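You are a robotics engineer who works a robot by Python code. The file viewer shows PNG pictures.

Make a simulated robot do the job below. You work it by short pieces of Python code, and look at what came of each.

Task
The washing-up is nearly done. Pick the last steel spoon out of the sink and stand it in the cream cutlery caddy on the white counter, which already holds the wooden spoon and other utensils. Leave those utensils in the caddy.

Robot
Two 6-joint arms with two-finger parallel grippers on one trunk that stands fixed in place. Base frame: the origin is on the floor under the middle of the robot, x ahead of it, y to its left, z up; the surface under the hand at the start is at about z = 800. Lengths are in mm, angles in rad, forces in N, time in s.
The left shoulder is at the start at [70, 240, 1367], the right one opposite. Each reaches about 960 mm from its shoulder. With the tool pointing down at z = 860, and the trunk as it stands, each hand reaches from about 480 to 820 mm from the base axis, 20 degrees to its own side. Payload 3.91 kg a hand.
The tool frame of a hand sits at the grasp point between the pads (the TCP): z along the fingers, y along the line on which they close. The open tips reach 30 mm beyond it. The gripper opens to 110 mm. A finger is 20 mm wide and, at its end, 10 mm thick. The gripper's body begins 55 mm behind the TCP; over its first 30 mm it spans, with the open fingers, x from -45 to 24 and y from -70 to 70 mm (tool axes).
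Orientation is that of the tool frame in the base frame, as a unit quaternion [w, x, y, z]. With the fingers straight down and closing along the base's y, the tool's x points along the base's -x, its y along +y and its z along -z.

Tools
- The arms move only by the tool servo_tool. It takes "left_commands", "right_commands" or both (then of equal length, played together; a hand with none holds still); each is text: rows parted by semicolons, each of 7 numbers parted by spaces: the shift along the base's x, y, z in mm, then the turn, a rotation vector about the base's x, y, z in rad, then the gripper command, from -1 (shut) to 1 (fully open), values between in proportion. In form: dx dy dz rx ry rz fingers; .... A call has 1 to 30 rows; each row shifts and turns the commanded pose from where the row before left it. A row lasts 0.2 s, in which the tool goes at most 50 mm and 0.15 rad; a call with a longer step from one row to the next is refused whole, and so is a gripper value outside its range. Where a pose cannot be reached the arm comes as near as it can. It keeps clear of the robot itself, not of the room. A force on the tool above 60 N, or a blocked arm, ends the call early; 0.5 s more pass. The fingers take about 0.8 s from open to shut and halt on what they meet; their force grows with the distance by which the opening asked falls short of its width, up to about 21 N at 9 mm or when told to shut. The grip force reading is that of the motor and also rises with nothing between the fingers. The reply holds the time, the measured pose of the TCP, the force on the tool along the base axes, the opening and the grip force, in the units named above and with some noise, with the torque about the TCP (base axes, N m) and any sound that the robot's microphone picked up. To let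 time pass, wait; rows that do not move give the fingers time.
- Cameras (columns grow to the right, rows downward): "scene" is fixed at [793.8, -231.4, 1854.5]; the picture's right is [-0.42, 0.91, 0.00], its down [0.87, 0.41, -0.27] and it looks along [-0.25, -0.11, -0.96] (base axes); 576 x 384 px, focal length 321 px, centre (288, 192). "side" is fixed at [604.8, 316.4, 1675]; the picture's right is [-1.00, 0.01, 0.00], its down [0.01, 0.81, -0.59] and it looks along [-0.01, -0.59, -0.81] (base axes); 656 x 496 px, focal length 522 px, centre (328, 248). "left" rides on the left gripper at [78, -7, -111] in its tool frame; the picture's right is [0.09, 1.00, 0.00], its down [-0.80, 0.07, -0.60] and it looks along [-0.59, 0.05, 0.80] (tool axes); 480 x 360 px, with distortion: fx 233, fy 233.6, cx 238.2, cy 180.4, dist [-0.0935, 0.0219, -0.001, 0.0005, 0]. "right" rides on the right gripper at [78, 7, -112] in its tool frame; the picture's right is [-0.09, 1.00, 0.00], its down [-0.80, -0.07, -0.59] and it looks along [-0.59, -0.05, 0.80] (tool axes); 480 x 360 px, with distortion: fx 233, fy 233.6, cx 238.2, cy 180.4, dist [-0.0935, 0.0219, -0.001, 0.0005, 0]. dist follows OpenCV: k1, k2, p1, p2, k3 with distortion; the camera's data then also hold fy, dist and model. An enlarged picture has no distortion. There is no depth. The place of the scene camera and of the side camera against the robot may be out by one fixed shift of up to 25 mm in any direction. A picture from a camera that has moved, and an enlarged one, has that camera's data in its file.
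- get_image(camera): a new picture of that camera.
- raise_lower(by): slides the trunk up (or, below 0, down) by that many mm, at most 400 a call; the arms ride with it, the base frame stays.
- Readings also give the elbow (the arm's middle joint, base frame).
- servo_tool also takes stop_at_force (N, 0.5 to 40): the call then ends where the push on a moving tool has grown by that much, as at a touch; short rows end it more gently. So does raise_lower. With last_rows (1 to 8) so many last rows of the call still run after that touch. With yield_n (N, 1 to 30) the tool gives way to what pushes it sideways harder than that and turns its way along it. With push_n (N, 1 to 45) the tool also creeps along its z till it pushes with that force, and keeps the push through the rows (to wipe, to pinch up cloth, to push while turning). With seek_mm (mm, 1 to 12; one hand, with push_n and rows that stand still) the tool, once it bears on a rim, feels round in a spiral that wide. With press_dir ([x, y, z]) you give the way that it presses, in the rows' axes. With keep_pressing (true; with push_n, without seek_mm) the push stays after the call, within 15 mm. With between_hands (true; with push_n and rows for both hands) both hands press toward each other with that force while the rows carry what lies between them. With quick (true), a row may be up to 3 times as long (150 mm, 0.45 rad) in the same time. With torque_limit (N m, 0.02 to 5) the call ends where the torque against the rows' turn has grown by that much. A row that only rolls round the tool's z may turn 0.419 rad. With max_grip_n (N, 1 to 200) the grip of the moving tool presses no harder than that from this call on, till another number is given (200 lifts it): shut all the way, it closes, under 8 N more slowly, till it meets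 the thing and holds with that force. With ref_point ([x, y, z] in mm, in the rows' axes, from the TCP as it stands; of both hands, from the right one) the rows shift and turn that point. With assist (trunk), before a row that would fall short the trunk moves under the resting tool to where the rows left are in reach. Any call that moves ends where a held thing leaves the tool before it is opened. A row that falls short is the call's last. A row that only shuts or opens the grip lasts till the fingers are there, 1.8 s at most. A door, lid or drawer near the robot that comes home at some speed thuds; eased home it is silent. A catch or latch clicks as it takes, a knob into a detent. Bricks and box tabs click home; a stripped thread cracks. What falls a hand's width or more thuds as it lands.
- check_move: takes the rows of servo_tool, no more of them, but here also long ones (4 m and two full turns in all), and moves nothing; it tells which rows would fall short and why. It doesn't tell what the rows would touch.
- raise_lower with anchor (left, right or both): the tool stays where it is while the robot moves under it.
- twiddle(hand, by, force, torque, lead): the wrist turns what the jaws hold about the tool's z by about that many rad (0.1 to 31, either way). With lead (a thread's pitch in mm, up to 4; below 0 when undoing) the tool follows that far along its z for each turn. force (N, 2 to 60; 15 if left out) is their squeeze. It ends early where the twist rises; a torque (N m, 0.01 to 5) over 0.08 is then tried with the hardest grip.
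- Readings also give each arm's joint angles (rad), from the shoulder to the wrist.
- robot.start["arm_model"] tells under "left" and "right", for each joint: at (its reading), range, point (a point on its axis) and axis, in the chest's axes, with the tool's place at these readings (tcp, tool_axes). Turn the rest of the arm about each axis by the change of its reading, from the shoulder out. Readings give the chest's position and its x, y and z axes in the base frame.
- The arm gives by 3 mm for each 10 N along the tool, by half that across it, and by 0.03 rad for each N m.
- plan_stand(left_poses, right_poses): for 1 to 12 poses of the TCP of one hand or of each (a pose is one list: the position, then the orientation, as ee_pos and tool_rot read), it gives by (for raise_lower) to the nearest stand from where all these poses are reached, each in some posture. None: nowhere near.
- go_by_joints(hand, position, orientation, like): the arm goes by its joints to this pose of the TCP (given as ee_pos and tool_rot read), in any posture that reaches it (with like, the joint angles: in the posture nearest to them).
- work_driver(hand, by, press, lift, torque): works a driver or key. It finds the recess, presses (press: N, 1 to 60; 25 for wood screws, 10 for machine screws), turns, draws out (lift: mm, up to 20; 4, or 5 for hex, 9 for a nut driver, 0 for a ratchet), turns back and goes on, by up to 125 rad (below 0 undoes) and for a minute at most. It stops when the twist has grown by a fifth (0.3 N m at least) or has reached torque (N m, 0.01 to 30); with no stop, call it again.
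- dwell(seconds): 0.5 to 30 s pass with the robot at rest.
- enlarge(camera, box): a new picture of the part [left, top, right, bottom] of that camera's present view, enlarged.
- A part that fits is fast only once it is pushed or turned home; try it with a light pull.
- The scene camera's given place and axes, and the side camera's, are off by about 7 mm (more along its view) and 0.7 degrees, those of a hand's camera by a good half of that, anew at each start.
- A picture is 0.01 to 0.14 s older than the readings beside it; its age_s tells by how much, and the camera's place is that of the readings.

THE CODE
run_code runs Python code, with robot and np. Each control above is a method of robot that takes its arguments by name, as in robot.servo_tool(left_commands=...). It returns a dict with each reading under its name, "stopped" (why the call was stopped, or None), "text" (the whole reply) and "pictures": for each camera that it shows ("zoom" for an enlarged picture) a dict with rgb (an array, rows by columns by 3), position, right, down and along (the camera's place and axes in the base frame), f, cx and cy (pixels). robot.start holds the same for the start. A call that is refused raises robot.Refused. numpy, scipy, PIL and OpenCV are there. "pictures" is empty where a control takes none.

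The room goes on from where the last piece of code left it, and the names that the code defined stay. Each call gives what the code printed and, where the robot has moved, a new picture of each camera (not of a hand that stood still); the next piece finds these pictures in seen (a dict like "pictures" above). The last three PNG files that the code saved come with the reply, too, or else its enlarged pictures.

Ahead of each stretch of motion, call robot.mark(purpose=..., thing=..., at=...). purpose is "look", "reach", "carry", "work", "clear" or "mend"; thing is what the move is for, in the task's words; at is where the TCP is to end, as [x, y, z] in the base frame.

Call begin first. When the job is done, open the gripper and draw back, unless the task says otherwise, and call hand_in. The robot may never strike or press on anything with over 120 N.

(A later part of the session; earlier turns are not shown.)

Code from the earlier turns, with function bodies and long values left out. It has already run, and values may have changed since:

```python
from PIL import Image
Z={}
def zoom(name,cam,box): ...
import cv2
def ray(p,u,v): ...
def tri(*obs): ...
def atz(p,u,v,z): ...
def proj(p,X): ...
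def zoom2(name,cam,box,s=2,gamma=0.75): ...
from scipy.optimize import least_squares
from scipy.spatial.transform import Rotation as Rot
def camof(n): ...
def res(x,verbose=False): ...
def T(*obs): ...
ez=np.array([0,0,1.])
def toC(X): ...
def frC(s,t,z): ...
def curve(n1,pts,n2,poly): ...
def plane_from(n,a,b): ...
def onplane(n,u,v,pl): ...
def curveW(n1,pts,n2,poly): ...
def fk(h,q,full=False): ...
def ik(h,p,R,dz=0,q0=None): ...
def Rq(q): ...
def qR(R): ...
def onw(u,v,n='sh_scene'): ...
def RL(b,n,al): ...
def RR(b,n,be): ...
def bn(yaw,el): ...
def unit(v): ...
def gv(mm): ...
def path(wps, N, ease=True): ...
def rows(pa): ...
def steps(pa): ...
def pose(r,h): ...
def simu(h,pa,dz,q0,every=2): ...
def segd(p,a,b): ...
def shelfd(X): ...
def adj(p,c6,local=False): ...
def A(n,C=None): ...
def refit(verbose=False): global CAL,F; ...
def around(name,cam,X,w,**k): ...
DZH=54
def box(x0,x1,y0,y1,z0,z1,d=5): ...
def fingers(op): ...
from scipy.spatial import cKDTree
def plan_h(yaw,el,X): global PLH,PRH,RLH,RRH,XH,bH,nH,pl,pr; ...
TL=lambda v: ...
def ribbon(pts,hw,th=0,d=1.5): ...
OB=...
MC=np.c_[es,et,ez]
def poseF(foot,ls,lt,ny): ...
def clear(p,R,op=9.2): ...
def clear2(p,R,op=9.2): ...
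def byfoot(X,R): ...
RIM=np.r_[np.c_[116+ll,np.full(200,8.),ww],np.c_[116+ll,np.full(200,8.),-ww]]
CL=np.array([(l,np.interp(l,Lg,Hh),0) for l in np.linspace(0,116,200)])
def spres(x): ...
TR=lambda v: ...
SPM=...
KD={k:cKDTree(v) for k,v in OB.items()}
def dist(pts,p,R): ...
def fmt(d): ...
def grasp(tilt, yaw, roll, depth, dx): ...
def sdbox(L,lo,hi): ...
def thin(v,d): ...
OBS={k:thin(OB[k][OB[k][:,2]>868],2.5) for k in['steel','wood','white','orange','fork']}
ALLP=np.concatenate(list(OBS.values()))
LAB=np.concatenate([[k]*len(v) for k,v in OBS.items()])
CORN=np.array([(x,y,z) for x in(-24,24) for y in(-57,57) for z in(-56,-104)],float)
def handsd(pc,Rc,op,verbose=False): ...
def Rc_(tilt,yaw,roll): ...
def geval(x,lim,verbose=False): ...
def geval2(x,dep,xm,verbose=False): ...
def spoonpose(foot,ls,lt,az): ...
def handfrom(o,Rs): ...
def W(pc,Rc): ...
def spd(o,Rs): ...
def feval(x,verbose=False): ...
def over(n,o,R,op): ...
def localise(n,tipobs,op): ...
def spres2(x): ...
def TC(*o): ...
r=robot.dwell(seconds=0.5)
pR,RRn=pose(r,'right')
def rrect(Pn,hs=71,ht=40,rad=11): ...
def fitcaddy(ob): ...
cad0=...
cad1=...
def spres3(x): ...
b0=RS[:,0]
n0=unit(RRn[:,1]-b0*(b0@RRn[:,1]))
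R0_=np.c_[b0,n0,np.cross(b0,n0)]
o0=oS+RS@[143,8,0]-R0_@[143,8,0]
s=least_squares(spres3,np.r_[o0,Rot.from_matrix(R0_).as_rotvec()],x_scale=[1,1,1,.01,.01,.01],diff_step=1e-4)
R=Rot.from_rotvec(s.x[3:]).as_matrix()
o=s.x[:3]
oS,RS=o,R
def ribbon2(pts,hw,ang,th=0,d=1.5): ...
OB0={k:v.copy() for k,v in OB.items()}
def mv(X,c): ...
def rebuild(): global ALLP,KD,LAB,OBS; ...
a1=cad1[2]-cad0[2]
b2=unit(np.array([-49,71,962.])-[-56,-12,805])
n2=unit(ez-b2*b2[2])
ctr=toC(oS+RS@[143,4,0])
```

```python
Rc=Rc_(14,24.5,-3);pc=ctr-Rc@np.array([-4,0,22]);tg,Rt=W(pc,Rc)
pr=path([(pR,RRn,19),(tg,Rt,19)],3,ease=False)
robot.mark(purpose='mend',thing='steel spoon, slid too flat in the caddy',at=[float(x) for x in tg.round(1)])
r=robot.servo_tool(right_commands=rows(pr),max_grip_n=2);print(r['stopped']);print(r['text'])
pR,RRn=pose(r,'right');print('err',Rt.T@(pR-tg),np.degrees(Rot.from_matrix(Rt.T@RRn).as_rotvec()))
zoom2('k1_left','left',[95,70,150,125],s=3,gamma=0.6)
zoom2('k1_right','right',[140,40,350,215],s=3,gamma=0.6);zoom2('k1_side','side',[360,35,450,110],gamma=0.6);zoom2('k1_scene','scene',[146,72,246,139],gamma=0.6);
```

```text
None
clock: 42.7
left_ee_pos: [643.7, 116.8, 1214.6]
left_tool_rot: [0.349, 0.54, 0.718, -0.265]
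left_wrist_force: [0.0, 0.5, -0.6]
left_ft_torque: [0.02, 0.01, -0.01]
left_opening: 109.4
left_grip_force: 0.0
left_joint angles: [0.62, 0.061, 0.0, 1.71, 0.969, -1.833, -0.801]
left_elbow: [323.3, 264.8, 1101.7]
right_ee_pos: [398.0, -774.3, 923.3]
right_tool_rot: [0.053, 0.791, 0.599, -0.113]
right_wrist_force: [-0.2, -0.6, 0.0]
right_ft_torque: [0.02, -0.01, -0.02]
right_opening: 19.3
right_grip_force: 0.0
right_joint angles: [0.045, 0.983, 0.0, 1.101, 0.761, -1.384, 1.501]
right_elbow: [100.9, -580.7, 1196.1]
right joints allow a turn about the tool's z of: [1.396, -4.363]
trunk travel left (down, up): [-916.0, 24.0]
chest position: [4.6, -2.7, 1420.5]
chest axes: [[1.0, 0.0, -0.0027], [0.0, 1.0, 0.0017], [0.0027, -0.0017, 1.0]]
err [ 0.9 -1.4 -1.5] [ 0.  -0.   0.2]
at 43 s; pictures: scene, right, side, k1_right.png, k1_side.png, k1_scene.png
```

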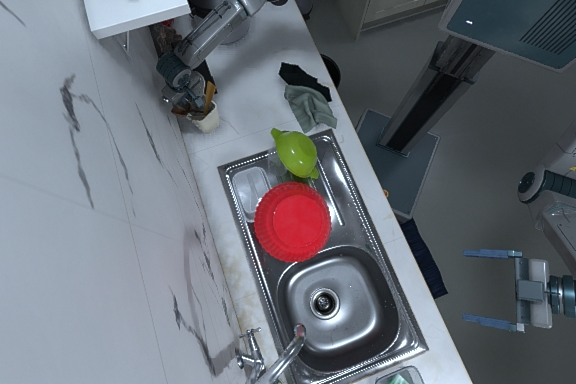

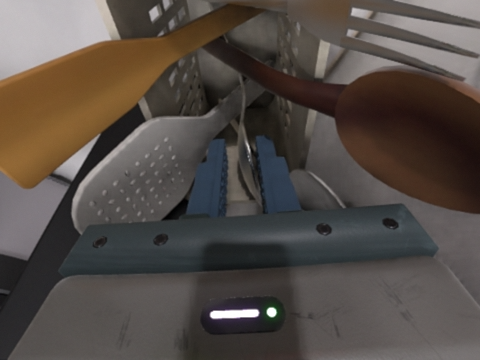

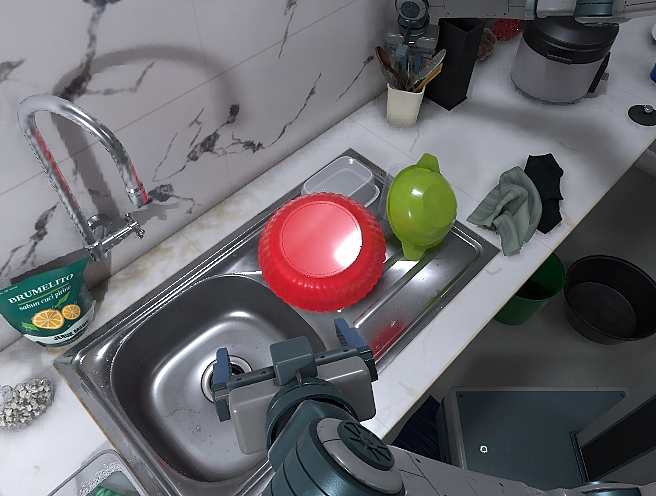

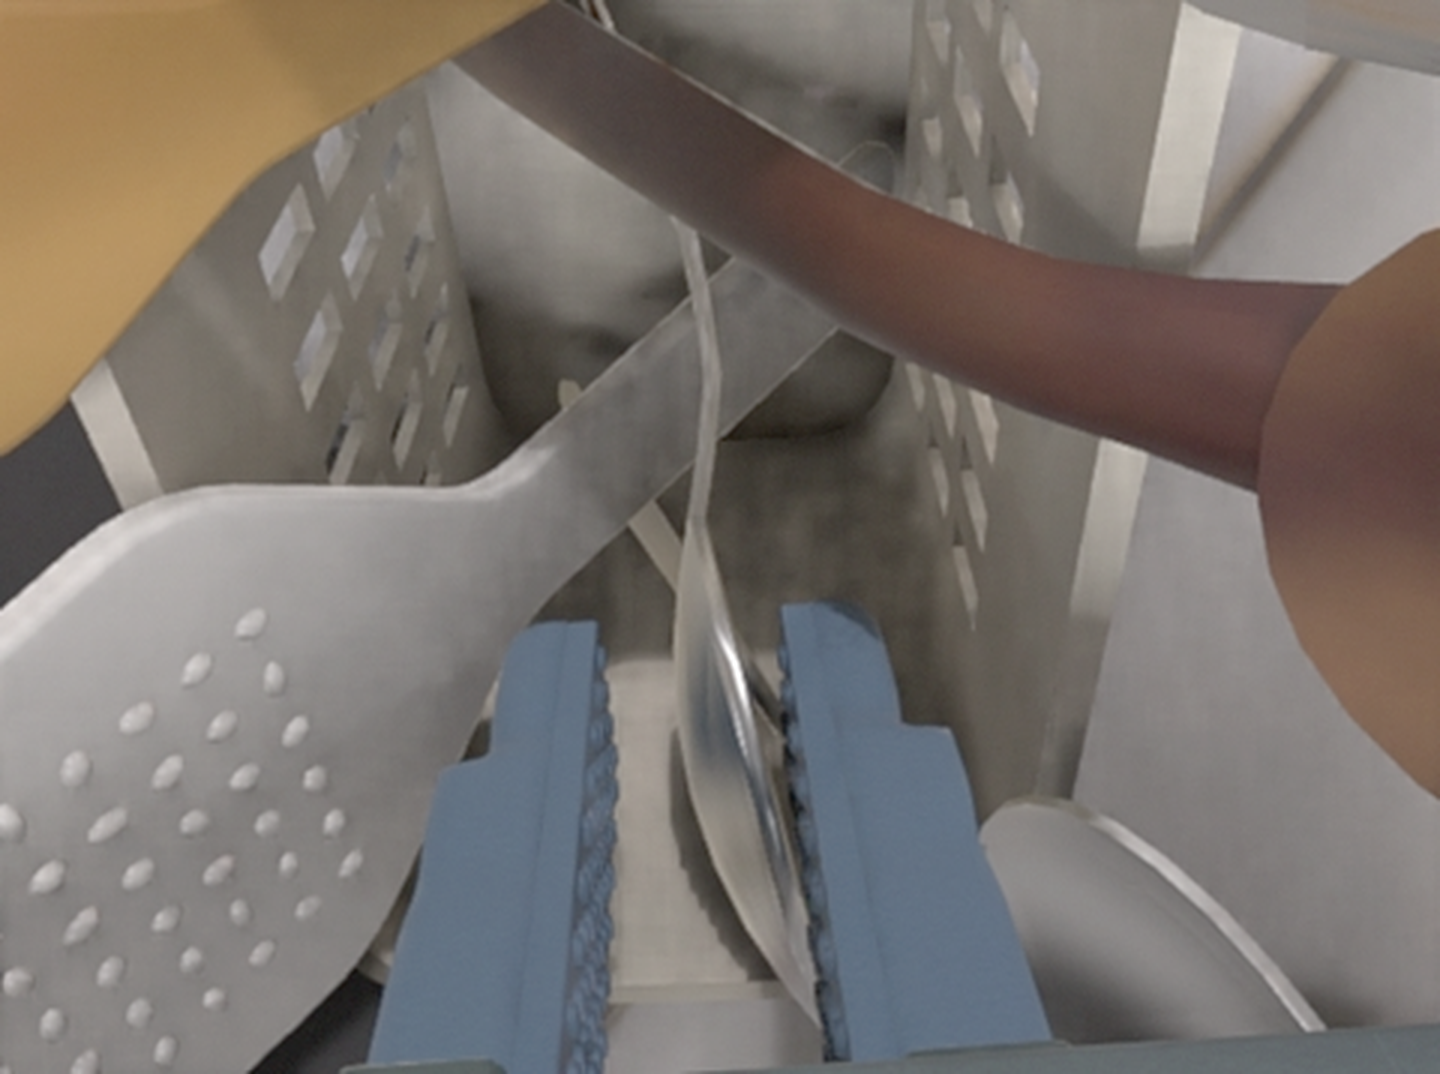

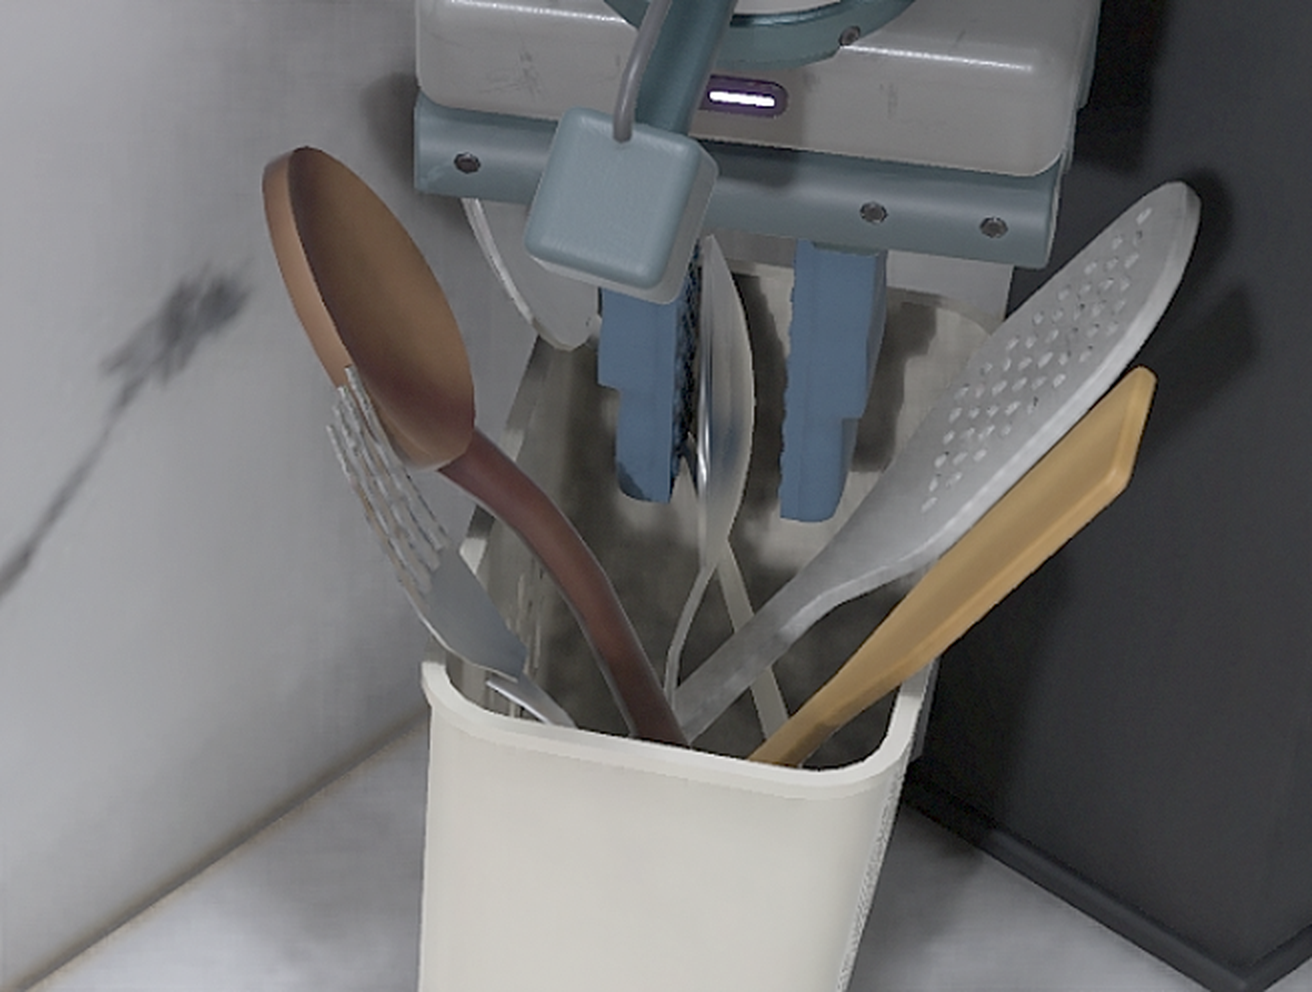

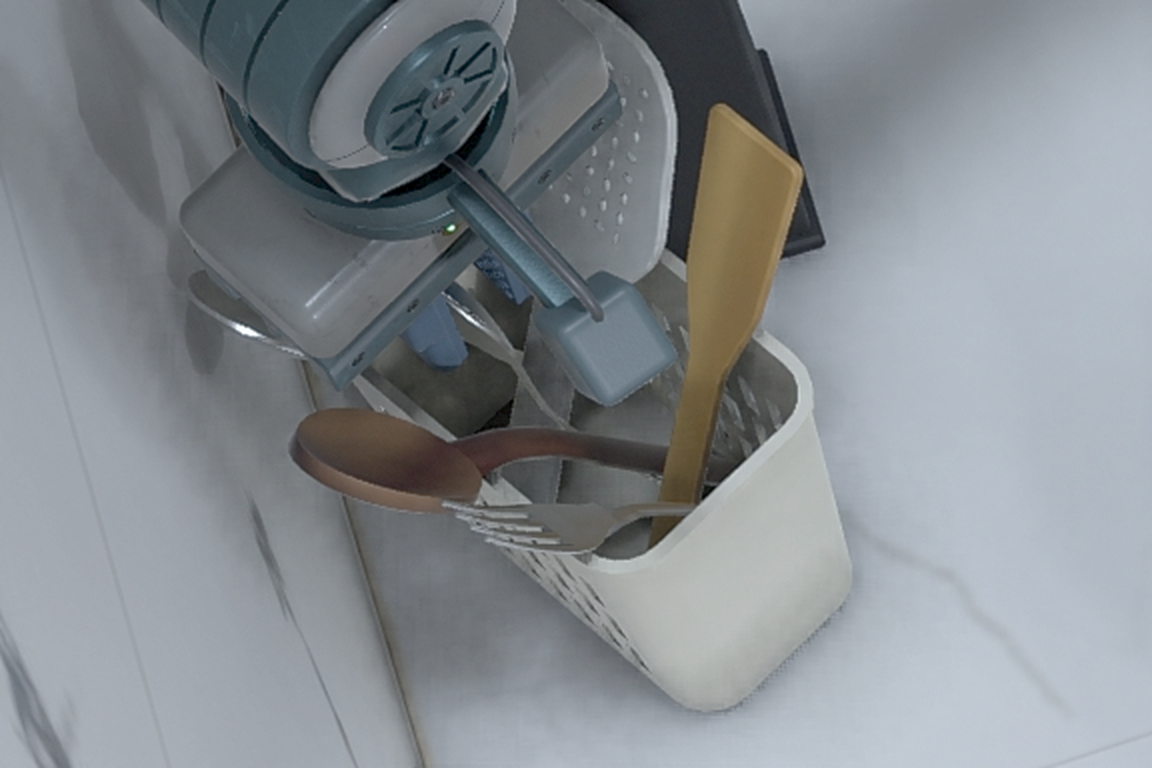

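```python
cad2=fitcaddy({'k1_scene':[(762,342),(795,385),(795,415),(740,470),(650,552),(605,559),(665,262),(400,405)],'k1_side':[(446,665),(470,703),(620,738),(800,768),(870,755),(895,700),(960,310),(760,275),(535,355),(490,520)]})
zoom2('k2_right','right',[40,0,440,260],s=3,gamma=0.6);zoom2('k2_side','side',[350,28,480,132],gamma=0.6);zoom2('k2_left','left',[88,60,152,130],s=3,gamma=0.6);
```

```text
caddy [-12.4  -8.6] -25.3 [ 0.6 -1.4  1.5  1.5 -0.1 -1.4  1.5  0.8 -0.6 -1.5  0.2  0.  -1.7 -0.8
 -0.2 -0.1  0.9 -0.4]
at 43 s; pictures: k2_right.png, k2_side.png, k2_left.png
```

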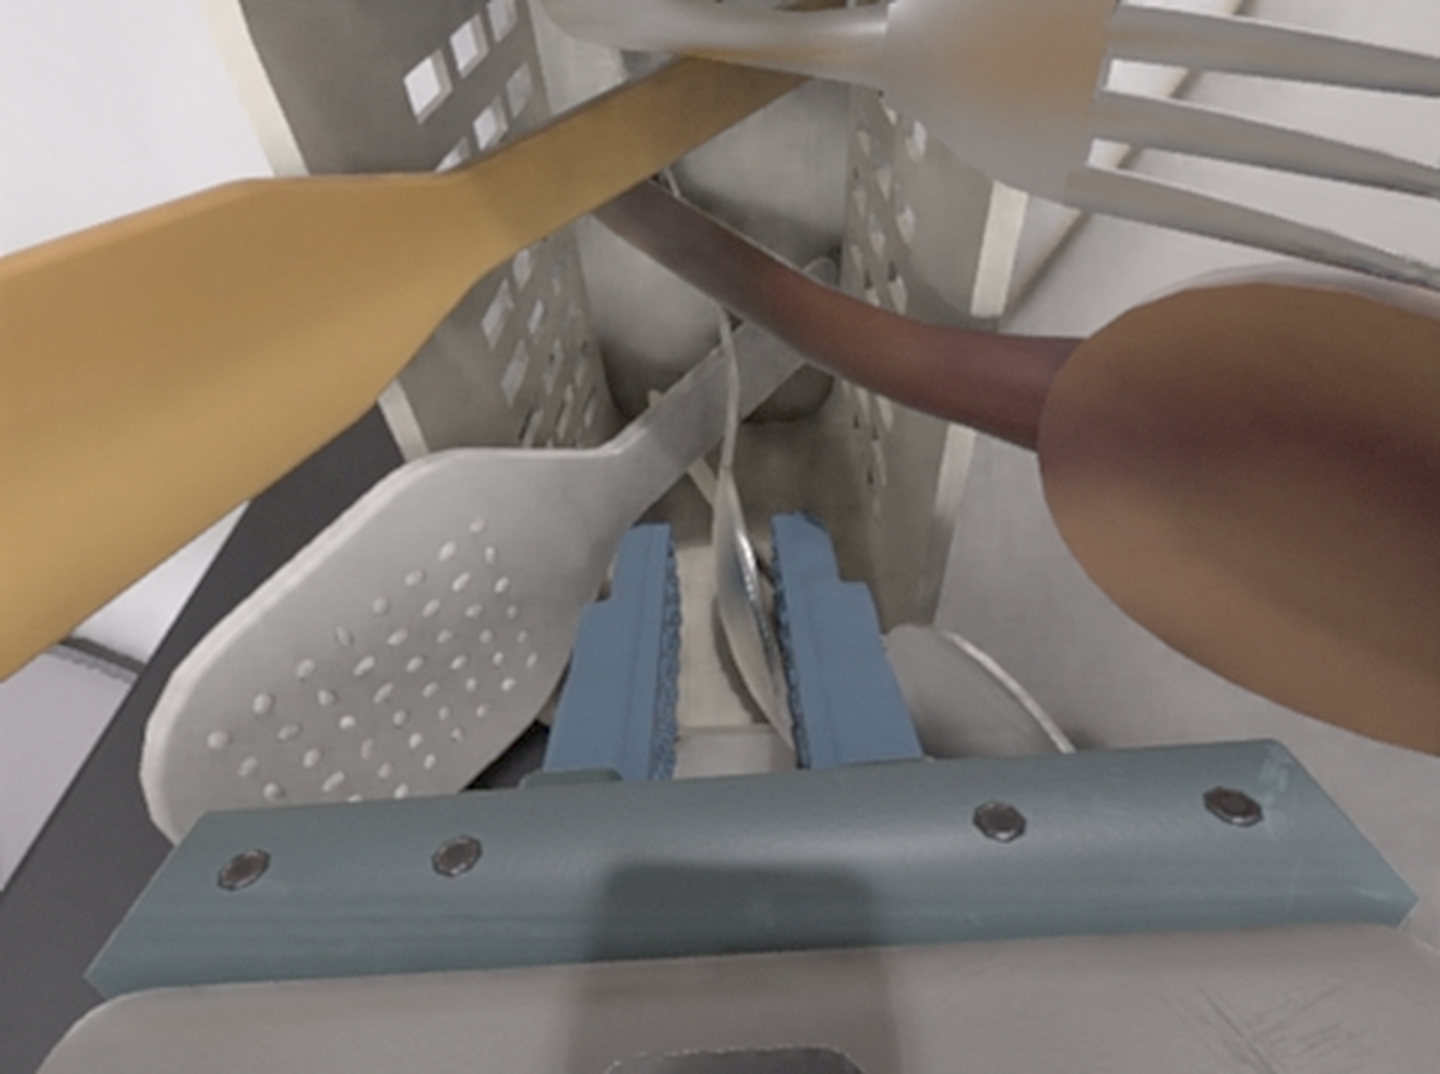

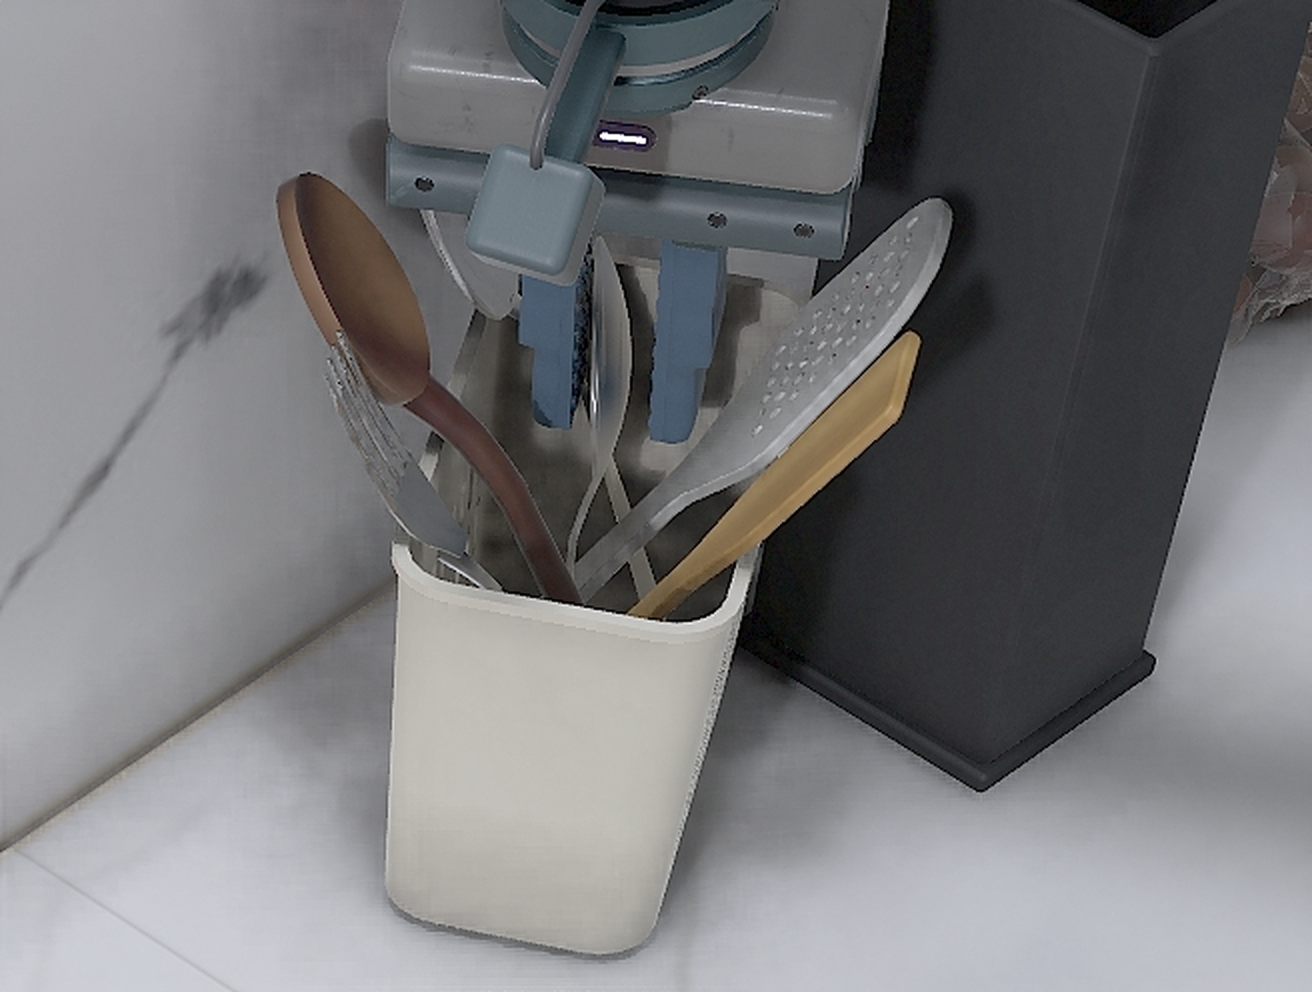

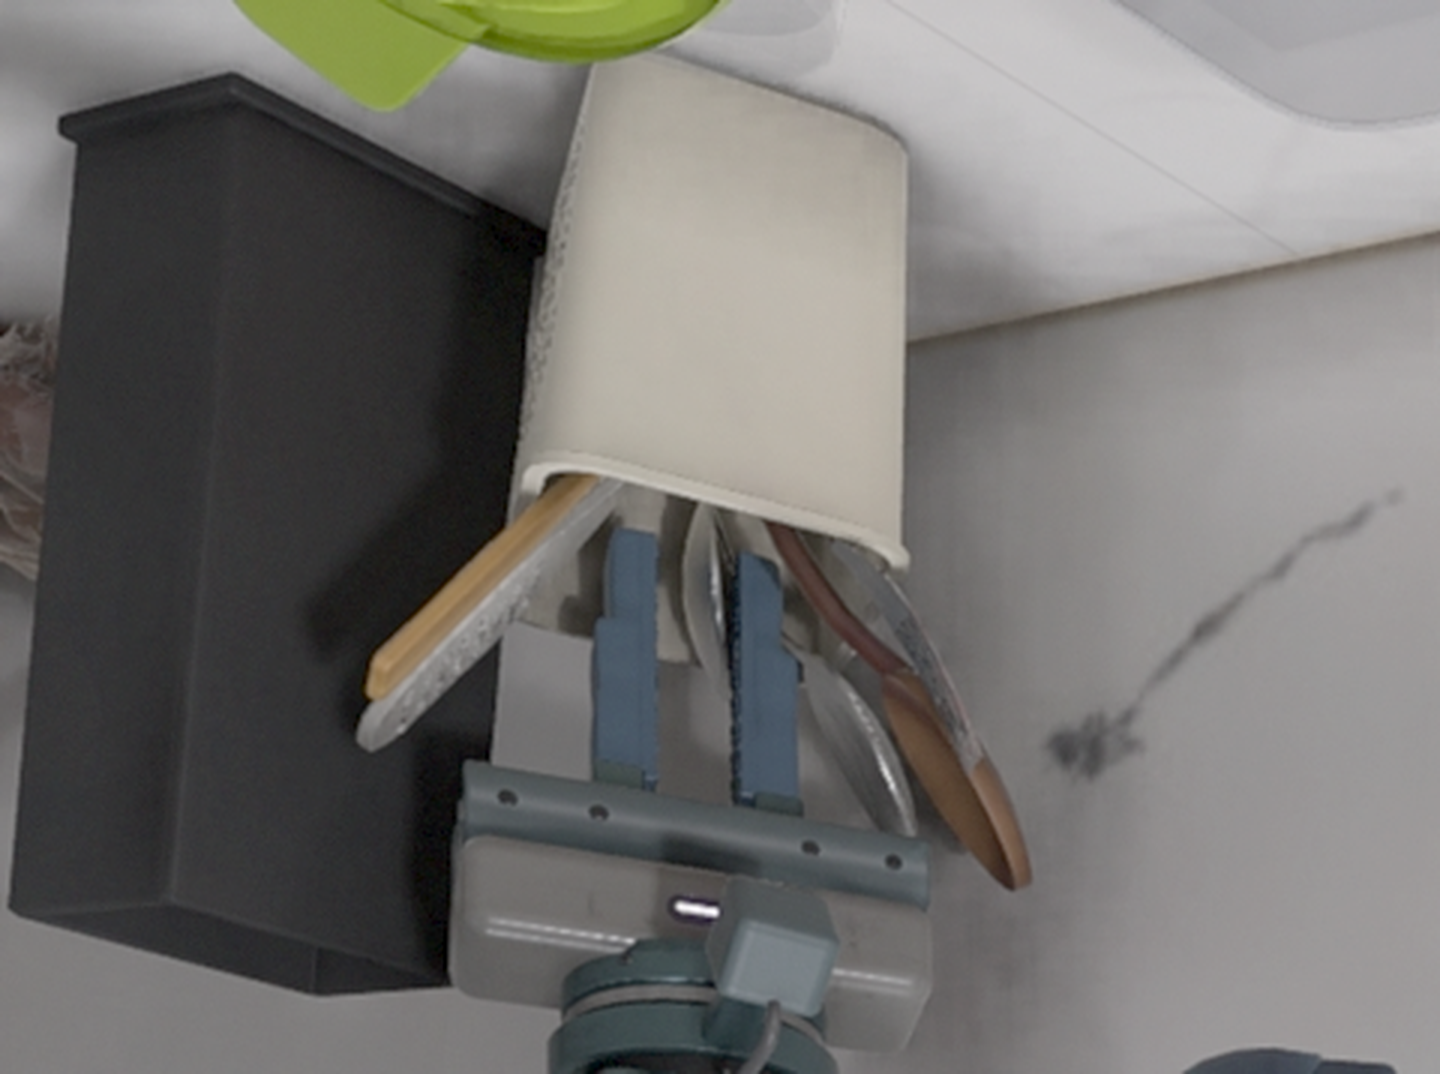

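```python
print('knife',toC(atz(A('k2_side'),981,792,798)),toC(atz(A('k2_side'),742,648,798)),toC(atz(A('k1_scene'),825,244,798)))
print('wneck',TC(('k1_scene',472,460),('k1_side',458,450),('k2_right',1055,392),('k2_left',897,672)),'wtip',TC(('k1_scene',290,447),('k1_side',300,148),('k2_left',1017,889)))
print('wood');curve('k1_scene',[(472,460),(530,442),(590,448),(660,458),(720,470)],'k2_right',[(1055,392),(940,372),(850,335),(770,285),(700,240),(625,192),(540,130)])
print('white tip',TC(('k1_side',1180,184),('k2_left',370,748)))
print('orange',TC(('k1_scene',720,103),('k1_side',1148,368),('k2_left',375,698)),TC(('k1_scene',803,168),('k1_side',1122,485),('k2_left',378,662)))
print('orange shoulder',TC(('k1_scene',727,376),('k2_right',455,177)))
print('white shoulder',TC(('k1_side',820,597),('k1_right',490,478)))
print('white handle +s edge');curve('k1_scene',[(573,400),(567,430),(557,500)],'k1_right',[(490,478),(690,295),(860,150),(900,120)])
print('white handle -s edge');curve('k1_scene',[(528,330),(513,410)],'k1_right',[(480,690),(545,600),(690,465),(840,325),(900,260)])
print('white foot',toC(atz(A('k1_right'),880,150,806)))
print('steel foot',toC(atz(A('k1_right'),567,382,805)),'tip',TC(('k1_scene',190,278),('k2_left',905,832)),'neck',TC(('k1_side',600,330),('k2_left',803,668)))
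print('fork',TC(('k1_scene',613,520),('k1_side',505,680),('k2_right',885,55)),TC(('k1_scene',443,504),('k1_side',350,368)))
localise('k1_right',[(-1,(595,621)),(1,(782,605))],19.3);localise('k1_side',[(-1,(781,517)),(1,(668,501))],19.3);localise('k2_left',[(-1,(657,534)),(1,(739,551))],19.3)
obs={'k1_rightL':[(708,530),(722,610),(745,700),(770,820),(797,930),(818,1020)],'k1_sideL':[(700,560),(700,470),(700,380),(703,280)],'k2_leftL':[(714,520),(720,580),(727,660)],'k1_scene':[(450,293),(485,328),(510,355)]}
cl_obs={'k1_rightL':[(706,450),(711,380),(698,290),(685,230),(600,12)],'k1_sideL':[(688,610),(673,660),(670,700)],'k1_scene':[(530,388),(547,408),(570,428)]}
pts_obs=[((116,8,0),[('k1_rightL',697,518),('k1_sideL',707,568),('k1_scene',517,362)]),((177,8,0),[('k1_rightL',822,1030),('k1_sideL',708,236),('k2_leftL',728,702)])]
s=least_squares(spres3,np.r_[oS,Rot.from_matrix(RS).as_rotvec()],x_scale=[1,1,1,.01,.01,.01],diff_step=1e-4)
R=Rot.from_rotvec(s.x[3:]).as_matrix();o=s.x[:3]
print(round(s.cost,1),'foot',toC(o),(MC.T@R).T.round(2).tolist(),'edges',toC(o+R@[143,8,19.7]),toC(o+R@[143,8,-19.7]),'tip',toC(o+R@[177,8,0]),np.degrees(np.arccos(R[2,0])))
print('  tool: b,n,w',(RRn.T@R).T.round(2).tolist(),'ctr',RRn.T@(o+R@[145,4,0]-pR),'edges',RRn.T@(o+R@[143,8,19.7]-pR),RRn.T@(o+R@[143,8,-19.7]-pR),'neck',RRn.T@(o+R@[116,8,0]-pR))
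for m,ob in pts_obs: X,e=T(*ob);print(m,RRn.T@(X-pR),toC(X),e)
oS,RS=o,R
print('tool in C',toC(pR),(MC.T@RRn).T.round(2).tolist())
```

```text
knife [-85.4 -98.3 798. ] [-93.9 -15.  798. ] [-85.1 -98.9 798. ]
wneck (array([ 27. ,  24. , 927.1]), array([2.8, 0.3, 2.3, 2.3])) wtip (array([ 34.4,  60.3, 975.1]), array([0.4, 1.4, 1.7]))
wood
   (472, 460) (975, 378) [ 19.7  22.1 916.8] [0. 0.]
   (530, 442) (846, 332) [ 16.    5.8 909.1] [0. 0.]
   (590, 448) (738, 264) [ 10.1  -8.  886.1] [0.1 0.1]
   (660, 458) (640, 202) [  1.5 -24.4 854.4] [0.1 0.1]
   (720, 470) (577, 157) [ -6.  -39.  824.5] [0. 0.]
white tip (array([-78.6, -53.5, 961. ]), array([0.3, 0.3]))
orange (array([-23.4, -81.1, 964.4]), array([1.1, 0.5, 1.3])) (array([  5.1, -94.7, 963.5]), array([1.1, 0.1, 1.1]))
orange shoulder (array([  6.4, -52. , 886.6]), array([1.5, 1.5]))
white shoulder (array([-33.3, -19.4, 882.6]), array([1.2, 1.2]))
white handle +s edge
   (573, 400) (729, 262) [ 20.9 -11.1 927.5] [0. 0.]
   (567, 430) (790, 209) [ 18.1  -5.3 910.9] [0. 0.]
   (557, 500) (900, 120) [ 14.4   7.9 875. ] [0.6 0.6]
white handle -s edge
   (528, 330) (601, 548) [-35.7  -4.9 884.2] [0. 0.]
   (513, 410) (740, 418) [-30.9  10.2 857. ] [0.1 0.1]
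white foot [-14.1  25.2 806. ]
steel foot [-65.6  -6.7 805. ] tip (array([-44.1,  74. , 947. ]), array([3.3, 3.3])) neck (array([-39.9,  38.9, 910.5]), array([0.6, 0.6]))
fork (array([ 44.7,  -4.3, 902.3]), array([2.5, 1.3, 1.8])) (array([ 54.8,  30.4, 955.8]), array([0.1, 0.1]))
k1_right shift [-2.1  0.8  0.1]
k1_side shift [-0.4 -0.6  1. ]
k2_left shift [-0.9 -0.8  2.8]
5.2 foot [ 34.  -61.4 808.5] [[-0.58, 0.49, 0.65], [0.54, 0.83, -0.14], [0.61, -0.27, 0.75]] edges [-32.7  10.  915.1] [-56.7  20.6 885.7] tip [-64.4  31.9 922.5] 49.412973365298875
  tool: b,n,w [[-0.87, 0.17, -0.46], [0.17, 0.98, 0.05], [0.47, -0.03, -0.88]] ctr [-7.2  3.1 23.3] edges [4.4 6.  7. ] [-13.9   7.4  41.9] neck [18.7  2.  37. ]
(116, 8, 0) [19.   1.8 36.3] [-28.7   1.7 883.5] [0.6 0.5 1. ]
(177, 8, 0) [-32.8  12.3   7.4] [-63.   31.  923.4] [0.6 0.2 0.4]
tool in C [-37.4   5.9 923.3] [[0.88, -0.41, -0.24], [0.41, 0.91, -0.05], [-0.24, 0.05, -0.97]]
at 43 s; pictures: none, as the robot has not moved
```

```python
a2=cad2[2]-cad0[2]
for k in['caddy','orange','fork','white']: OB[k]=mv(OB0[k],cad2)
OB['wood']=ribbon2([(-9,-44,804),(1.5,-24.4,853),(10.1,-8,885),(16.5,5.8,908),(25,24,927),(27,31,936),(30,44,954),(33,56,970),(34.4,60.3,976)],[7,7,6.5,5.5,6,16,20,14,3],a2,2.5)
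b2=unit(np.array([-34,70,962.])-[-65.6,-6.7,805]);n2=unit(ez-b2*b2[2]);OB['steel']=SPM@np.c_[b2,n2,np.cross(b2,n2)].T+[-64,-3,802]
OB['knife']=(OB0['knife']-[-83,-108,0])@Rot.from_rotvec([0,0,np.radians(6)]).as_matrix().T+[-85,-98.5,0]
rebuild()
for dv in [(0,0,0),(-1.5,2,2)]: print(dv,handsd(toC(pR+RRn@np.array(dv,float)),MC.T@RRn,19,True))
d=RRn@np.array([-1.5,2,2.])
r=robot.servo_tool(right_commands=f'{d[0]:.2f} {d[1]:.2f} {d[2]:.2f} 0 0 0 {gv(19):.3f}; 0 0 0 0 0 0 -1; 0 0 0 0 0 0 -1',max_grip_n=6);print(r['stopped']);print(r['text'])
p_old=pR;pR,RRn=pose(r,'right');print(RRn.T@(pR-p_old))
zoom2('m1_left','left',[88,60,152,130],s=3,gamma=0.6)
zoom2('m1_right','right',[140,40,350,215],s=3,gamma=0.6);zoom2('m1_side','side',[360,35,450,110],gamma=0.6);zoom2('m1_scene','scene',[146,72,246,139],gamma=0.6);
```

```text
(0, 0, 0) F white:0.2 steel:2.3 caddy:13.7 | B wood:9.4 wall:14.3 knife:15.9
(-1.5, 2, 2) F steel:0.7 white:1.0 caddy:11.5 | B wood:6.9 wall:11.6 knife:15.1
None
clock: 44.5
left_ee_pos: [643.0, 116.7, 1214.2]
left_tool_rot: [0.349, 0.54, 0.718, -0.265]
left_wrist_force: [-0.8, -0.6, -0.6]
left_mean force: [-0.33, 0.13, -0.19]
left_ft_torque: [0.04, 0.05, -0.02]
left_opening: 109.4
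left_grip_force: 0.0
left_joint angles: [0.62, 0.061, 0.0, 1.71, 0.969, -1.833, -0.801]
left_elbow: [323.3, 264.8, 1101.7]
right_ee_pos: [398.4, -777.3, 921.6]
right_tool_rot: [0.055, 0.79, 0.6, -0.115]
right_wrist_force: [0.4, -0.2, 0.7]
right_mean force: [-0.3, -0.71, 0.78]
right_ft_torque: [0.04, 0.06, 0.0]
right_opening: 10.3
right_grip_force: 8.5
right_joint angles: [0.061, 0.974, 0.0, 1.086, 0.745, -1.384, 1.489]
right_elbow: [104.4, -577.4, 1191.7]
right joints allow a turn about the tool's z of: [1.396, -4.363]
trunk travel left (down, up): [-916.0, 24.0]
chest position: [4.5, -2.6, 1420.5]
chest axes: [[1.0, 0.0, -0.0026], [0.0, 1.0, 0.0016], [0.0026, -0.0016, 1.0]]
[-2.3  1.3  2.3]
at 45 s; pictures: scene, right, side, m1_right.png, m1_side.png, m1_scene.png
```

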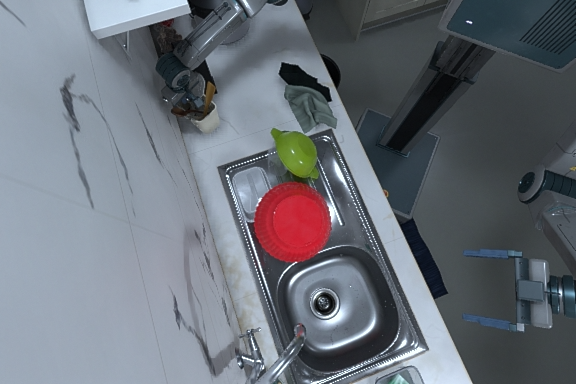

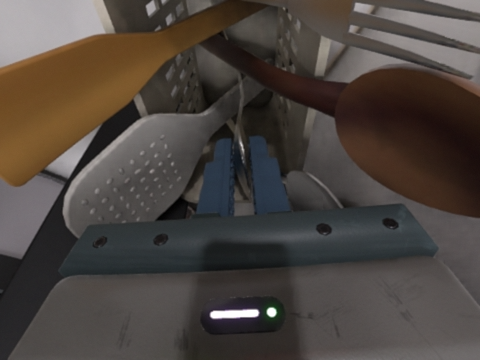

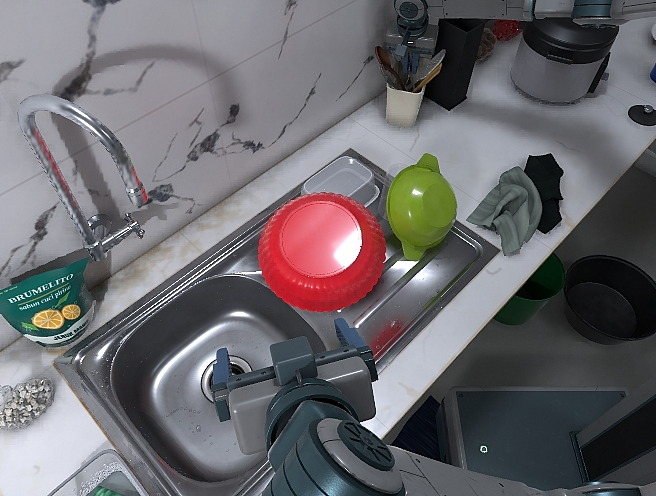

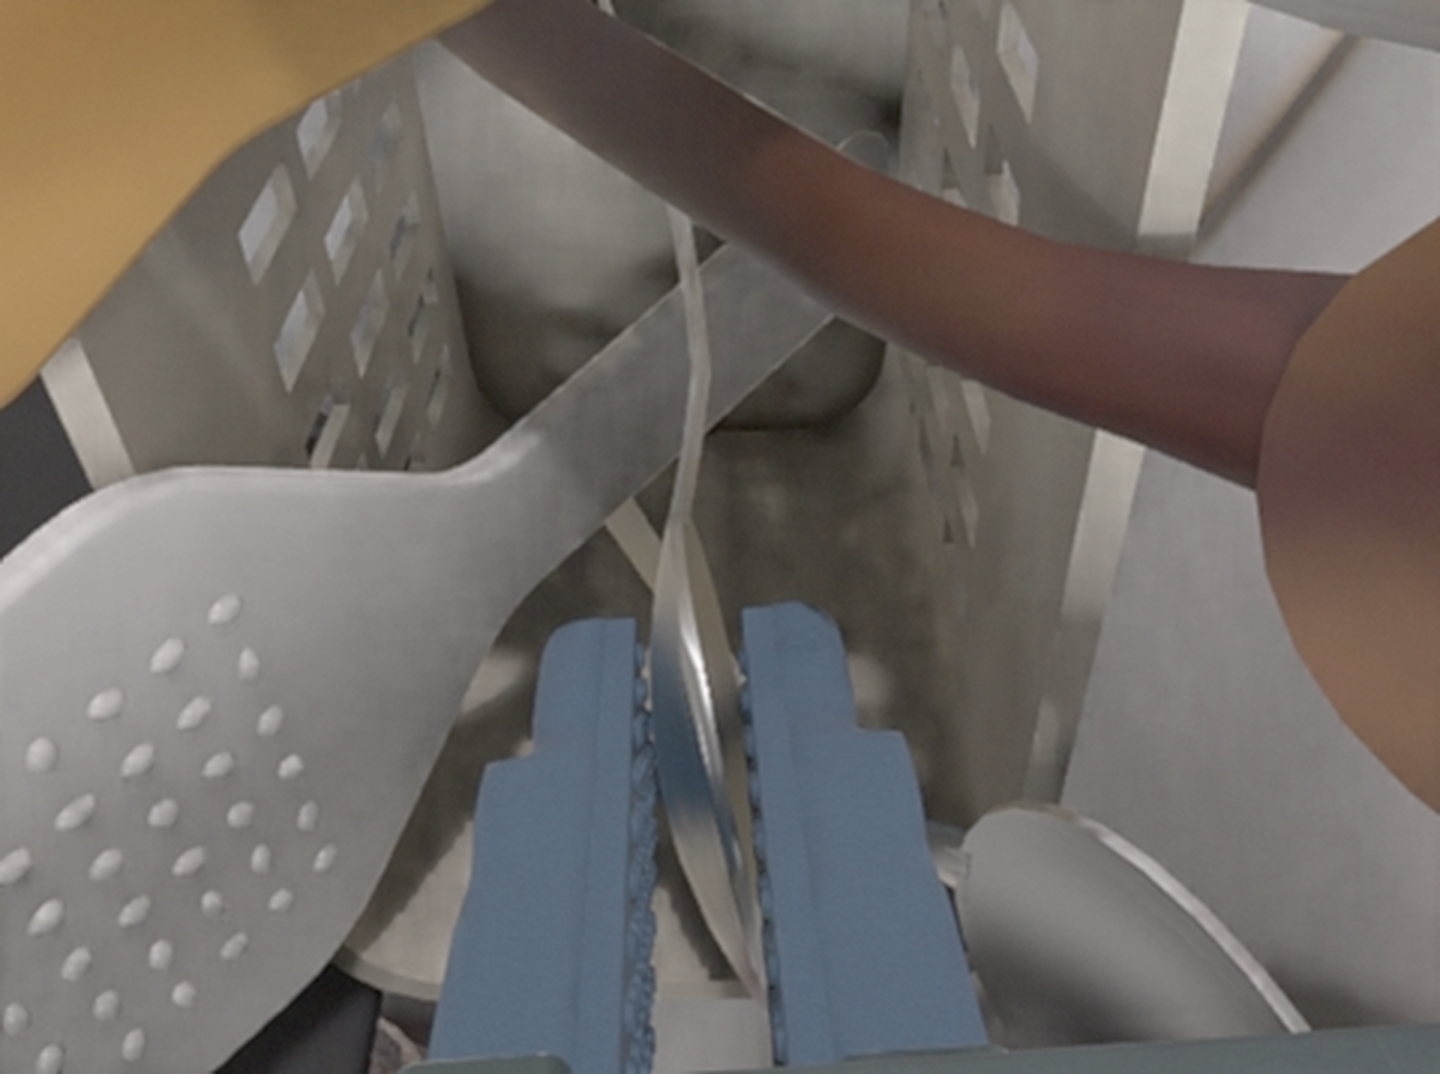

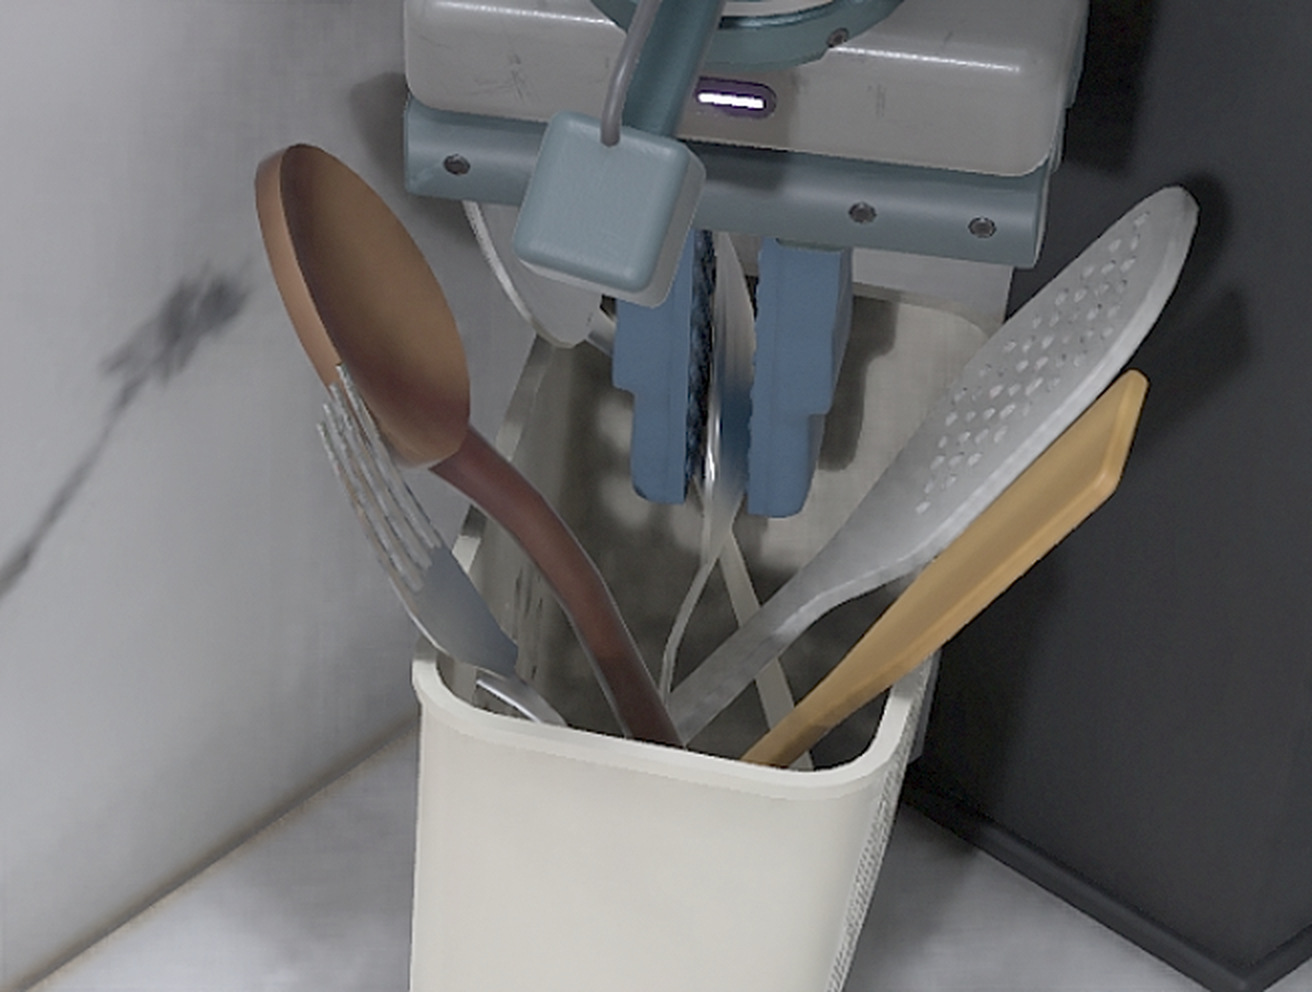

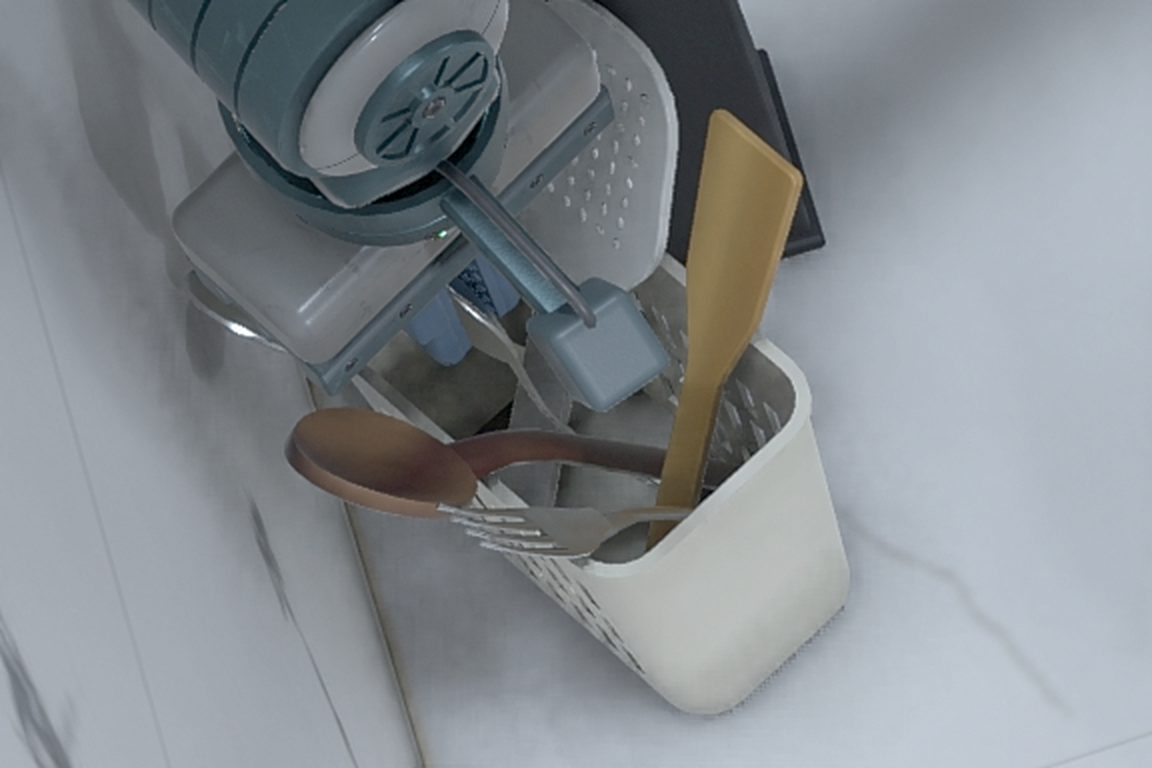

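```python
cad3=fitcaddy({'m1_scene':[(759,347),(791,390),(791,420),(737,473),(647,555),(601,562),(663,266),(397,407)],'m1_side':[(437,662),(461,700),(612,737),(792,768),(862,757),(888,700),(958,312),(533,352),(483,518)]})
for k in['caddy','orange','fork','white']: OB[k]=mv(OB0[k],cad3)
Rz=Rot.from_rotvec([0,0,cad3[2]-cad2[2]]).as_matrix()
for k in['wood','steel']: OB[k]=(OB[k]-[cad2[0],cad2[1],0])@Rz.T+[cad3[0],cad3[1],0]
rebuild();cad=cad3
def RzC(): return Rot.from_rotvec([0,0,cad[2]]).as_matrix()
def toK(X): return RzC().T@(np.array(X)-[cad[0],cad[1],0])
bt_=unit([-0.88,0,-0.47]);Rts=np.c_[bt_,[0,1.,0],np.cross(bt_,[0,1.,0])];ots=np.array([-5,0,21.])-Rts@[145,4,0]
def spK(x):
    o,Rs=spoonpose(x[:3],*x[3:]);return RzC()@o+[cad[0],cad[1],0],RzC()@Rs
def Kof(pc,Rc):
    o=toK(pc+Rc@ots);Rs=RzC().T@Rc@Rts;b=Rs[:,0];n=Rs[:,1];n0=n-b*n[2]/b[2]
    return np.r_[o,np.degrees(np.arctan2(b[0],b[2])),np.degrees(np.arctan2(b[1],b[2])),np.degrees(np.arctan2(n0[1],n0[0]))]
x0=Kof(toC(pR),MC.T@RRn);print('start',x0,fmt(spd(*spK(x0))))
q0=r['right_joint angles']
def show(x):
    o,Rs=spK(x);pc,Rc=handfrom(o,Rs);q,e,pts=ik('right',*W(pc,Rc),DZH,q0)
    print(np.array(x),'com',RzC().T@Rs@np.array([100,6,0.]),'S',fmt(spd(o,Rs)),handsd(pc,Rc,OPC,True),np.round(q,2).tolist(),round(e))
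OPC=21
for az in [10,25,40,55]:
    for lt in [16,21]: show([1,-24,805,-4,lt,az])
```

```text
caddy [-11.8  -7.7] -24.9 [ 0.3 -1.8  1.4  1.4  0.  -1.6  1.4  0.9 -0.4 -1.6  0.2  0.1 -1.2 -0.6
 -0.4  0.6 -0.2]
start [ 65.3  -6.4 805.  -47.6   2.5  93.6] caddy:0.9 orange:1.5 steel:4.9
[  1 -24 805  -4  16  10] com [-0.8 28.6 96. ] S wood:5.5 caddy:5.6 white:15.1 F wood:18.8 white:20.6 steel:23.8 | B knife:-9.0 white:8.3 orange:13.9 [-0.76, 1.36, 0.0, 1.49, -0.01, -0.23, 1.7] 0
[  1 -24 805  -4  21  10] com [-0.6 36.8 93.2] S wood:4.2 caddy:6.2 white:14.9 F wood:7.3 steel:12.5 caddy:19.8 | B knife:-2.6 white:20.1 orange:26.6 [-0.63, 1.3, 0.0, 1.45, 0.7, -0.3, 0.9] 0
[  1 -24 805  -4  16  25] com [-1.2 29.9 95.6] S wood:5.7 caddy:6.1 white:13.4 F wood:14.0 white:21.4 caddy:24.9 | B white:10.0 knife:14.1 orange:14.4 [-0.61, 1.24, 0.0, 1.56, 0.19, -0.58, 1.46] 0
[  1 -24 805  -4  21  25] com [-1.  38.1 92.6] S wood:4.7 caddy:6.3 white:13.2 F wood:2.7 caddy:15.1 steel:15.7 | B white:17.0 knife:22.5 orange:25.1 [-0.49, 1.2, 0.0, 1.52, 0.42, -0.64, 1.15] 0
[  1 -24 805  -4  16  40] com [-2.  31.2 95.2] S wood:5.9 caddy:6.5 white:11.4 F wood:10.2 caddy:20.5 orange:24.7 | B orange:12.2 white:15.0 knife:37.1 [-0.41, 1.09, 0.0, 1.58, 0.16, -0.92, 1.39] 0
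[  1 -24 805  -4  21  40] com [-1.8 39.3 92.1] S wood:5.8 caddy:6.6 white:11.4 F wood:-0.3 caddy:11.4 steel:18.7 | B white:18.9 orange:23.8 knife:44.0 [-0.32, 1.05, 0.0, 1.53, 0.25, -0.97, 1.19] 0
[  1 -24 805  -4  16  55] com [-3.1 32.2 94.8] S wood:5.5 caddy:7.0 white:9.3 F wood:9.6 caddy:17.1 fork:27.5 | B orange:11.6 white:28.9 fork:46.2 [-0.23, 0.93, 0.0, 1.53, 0.03, -1.22, 1.36] 0
[  1 -24 805  -4  21  55] com [-2.9 40.3 91.7] S wood:5.4 caddy:7.0 white:9.3 F wood:0.5 caddy:9.2 fork:18.2 | B orange:20.5 white:31.4 fork:35.9 [-0.15, 0.9, 0.0, 1.48, 0.06, -1.25, 1.21] 0
at 45 s; pictures: none, as the robot has not moved
```

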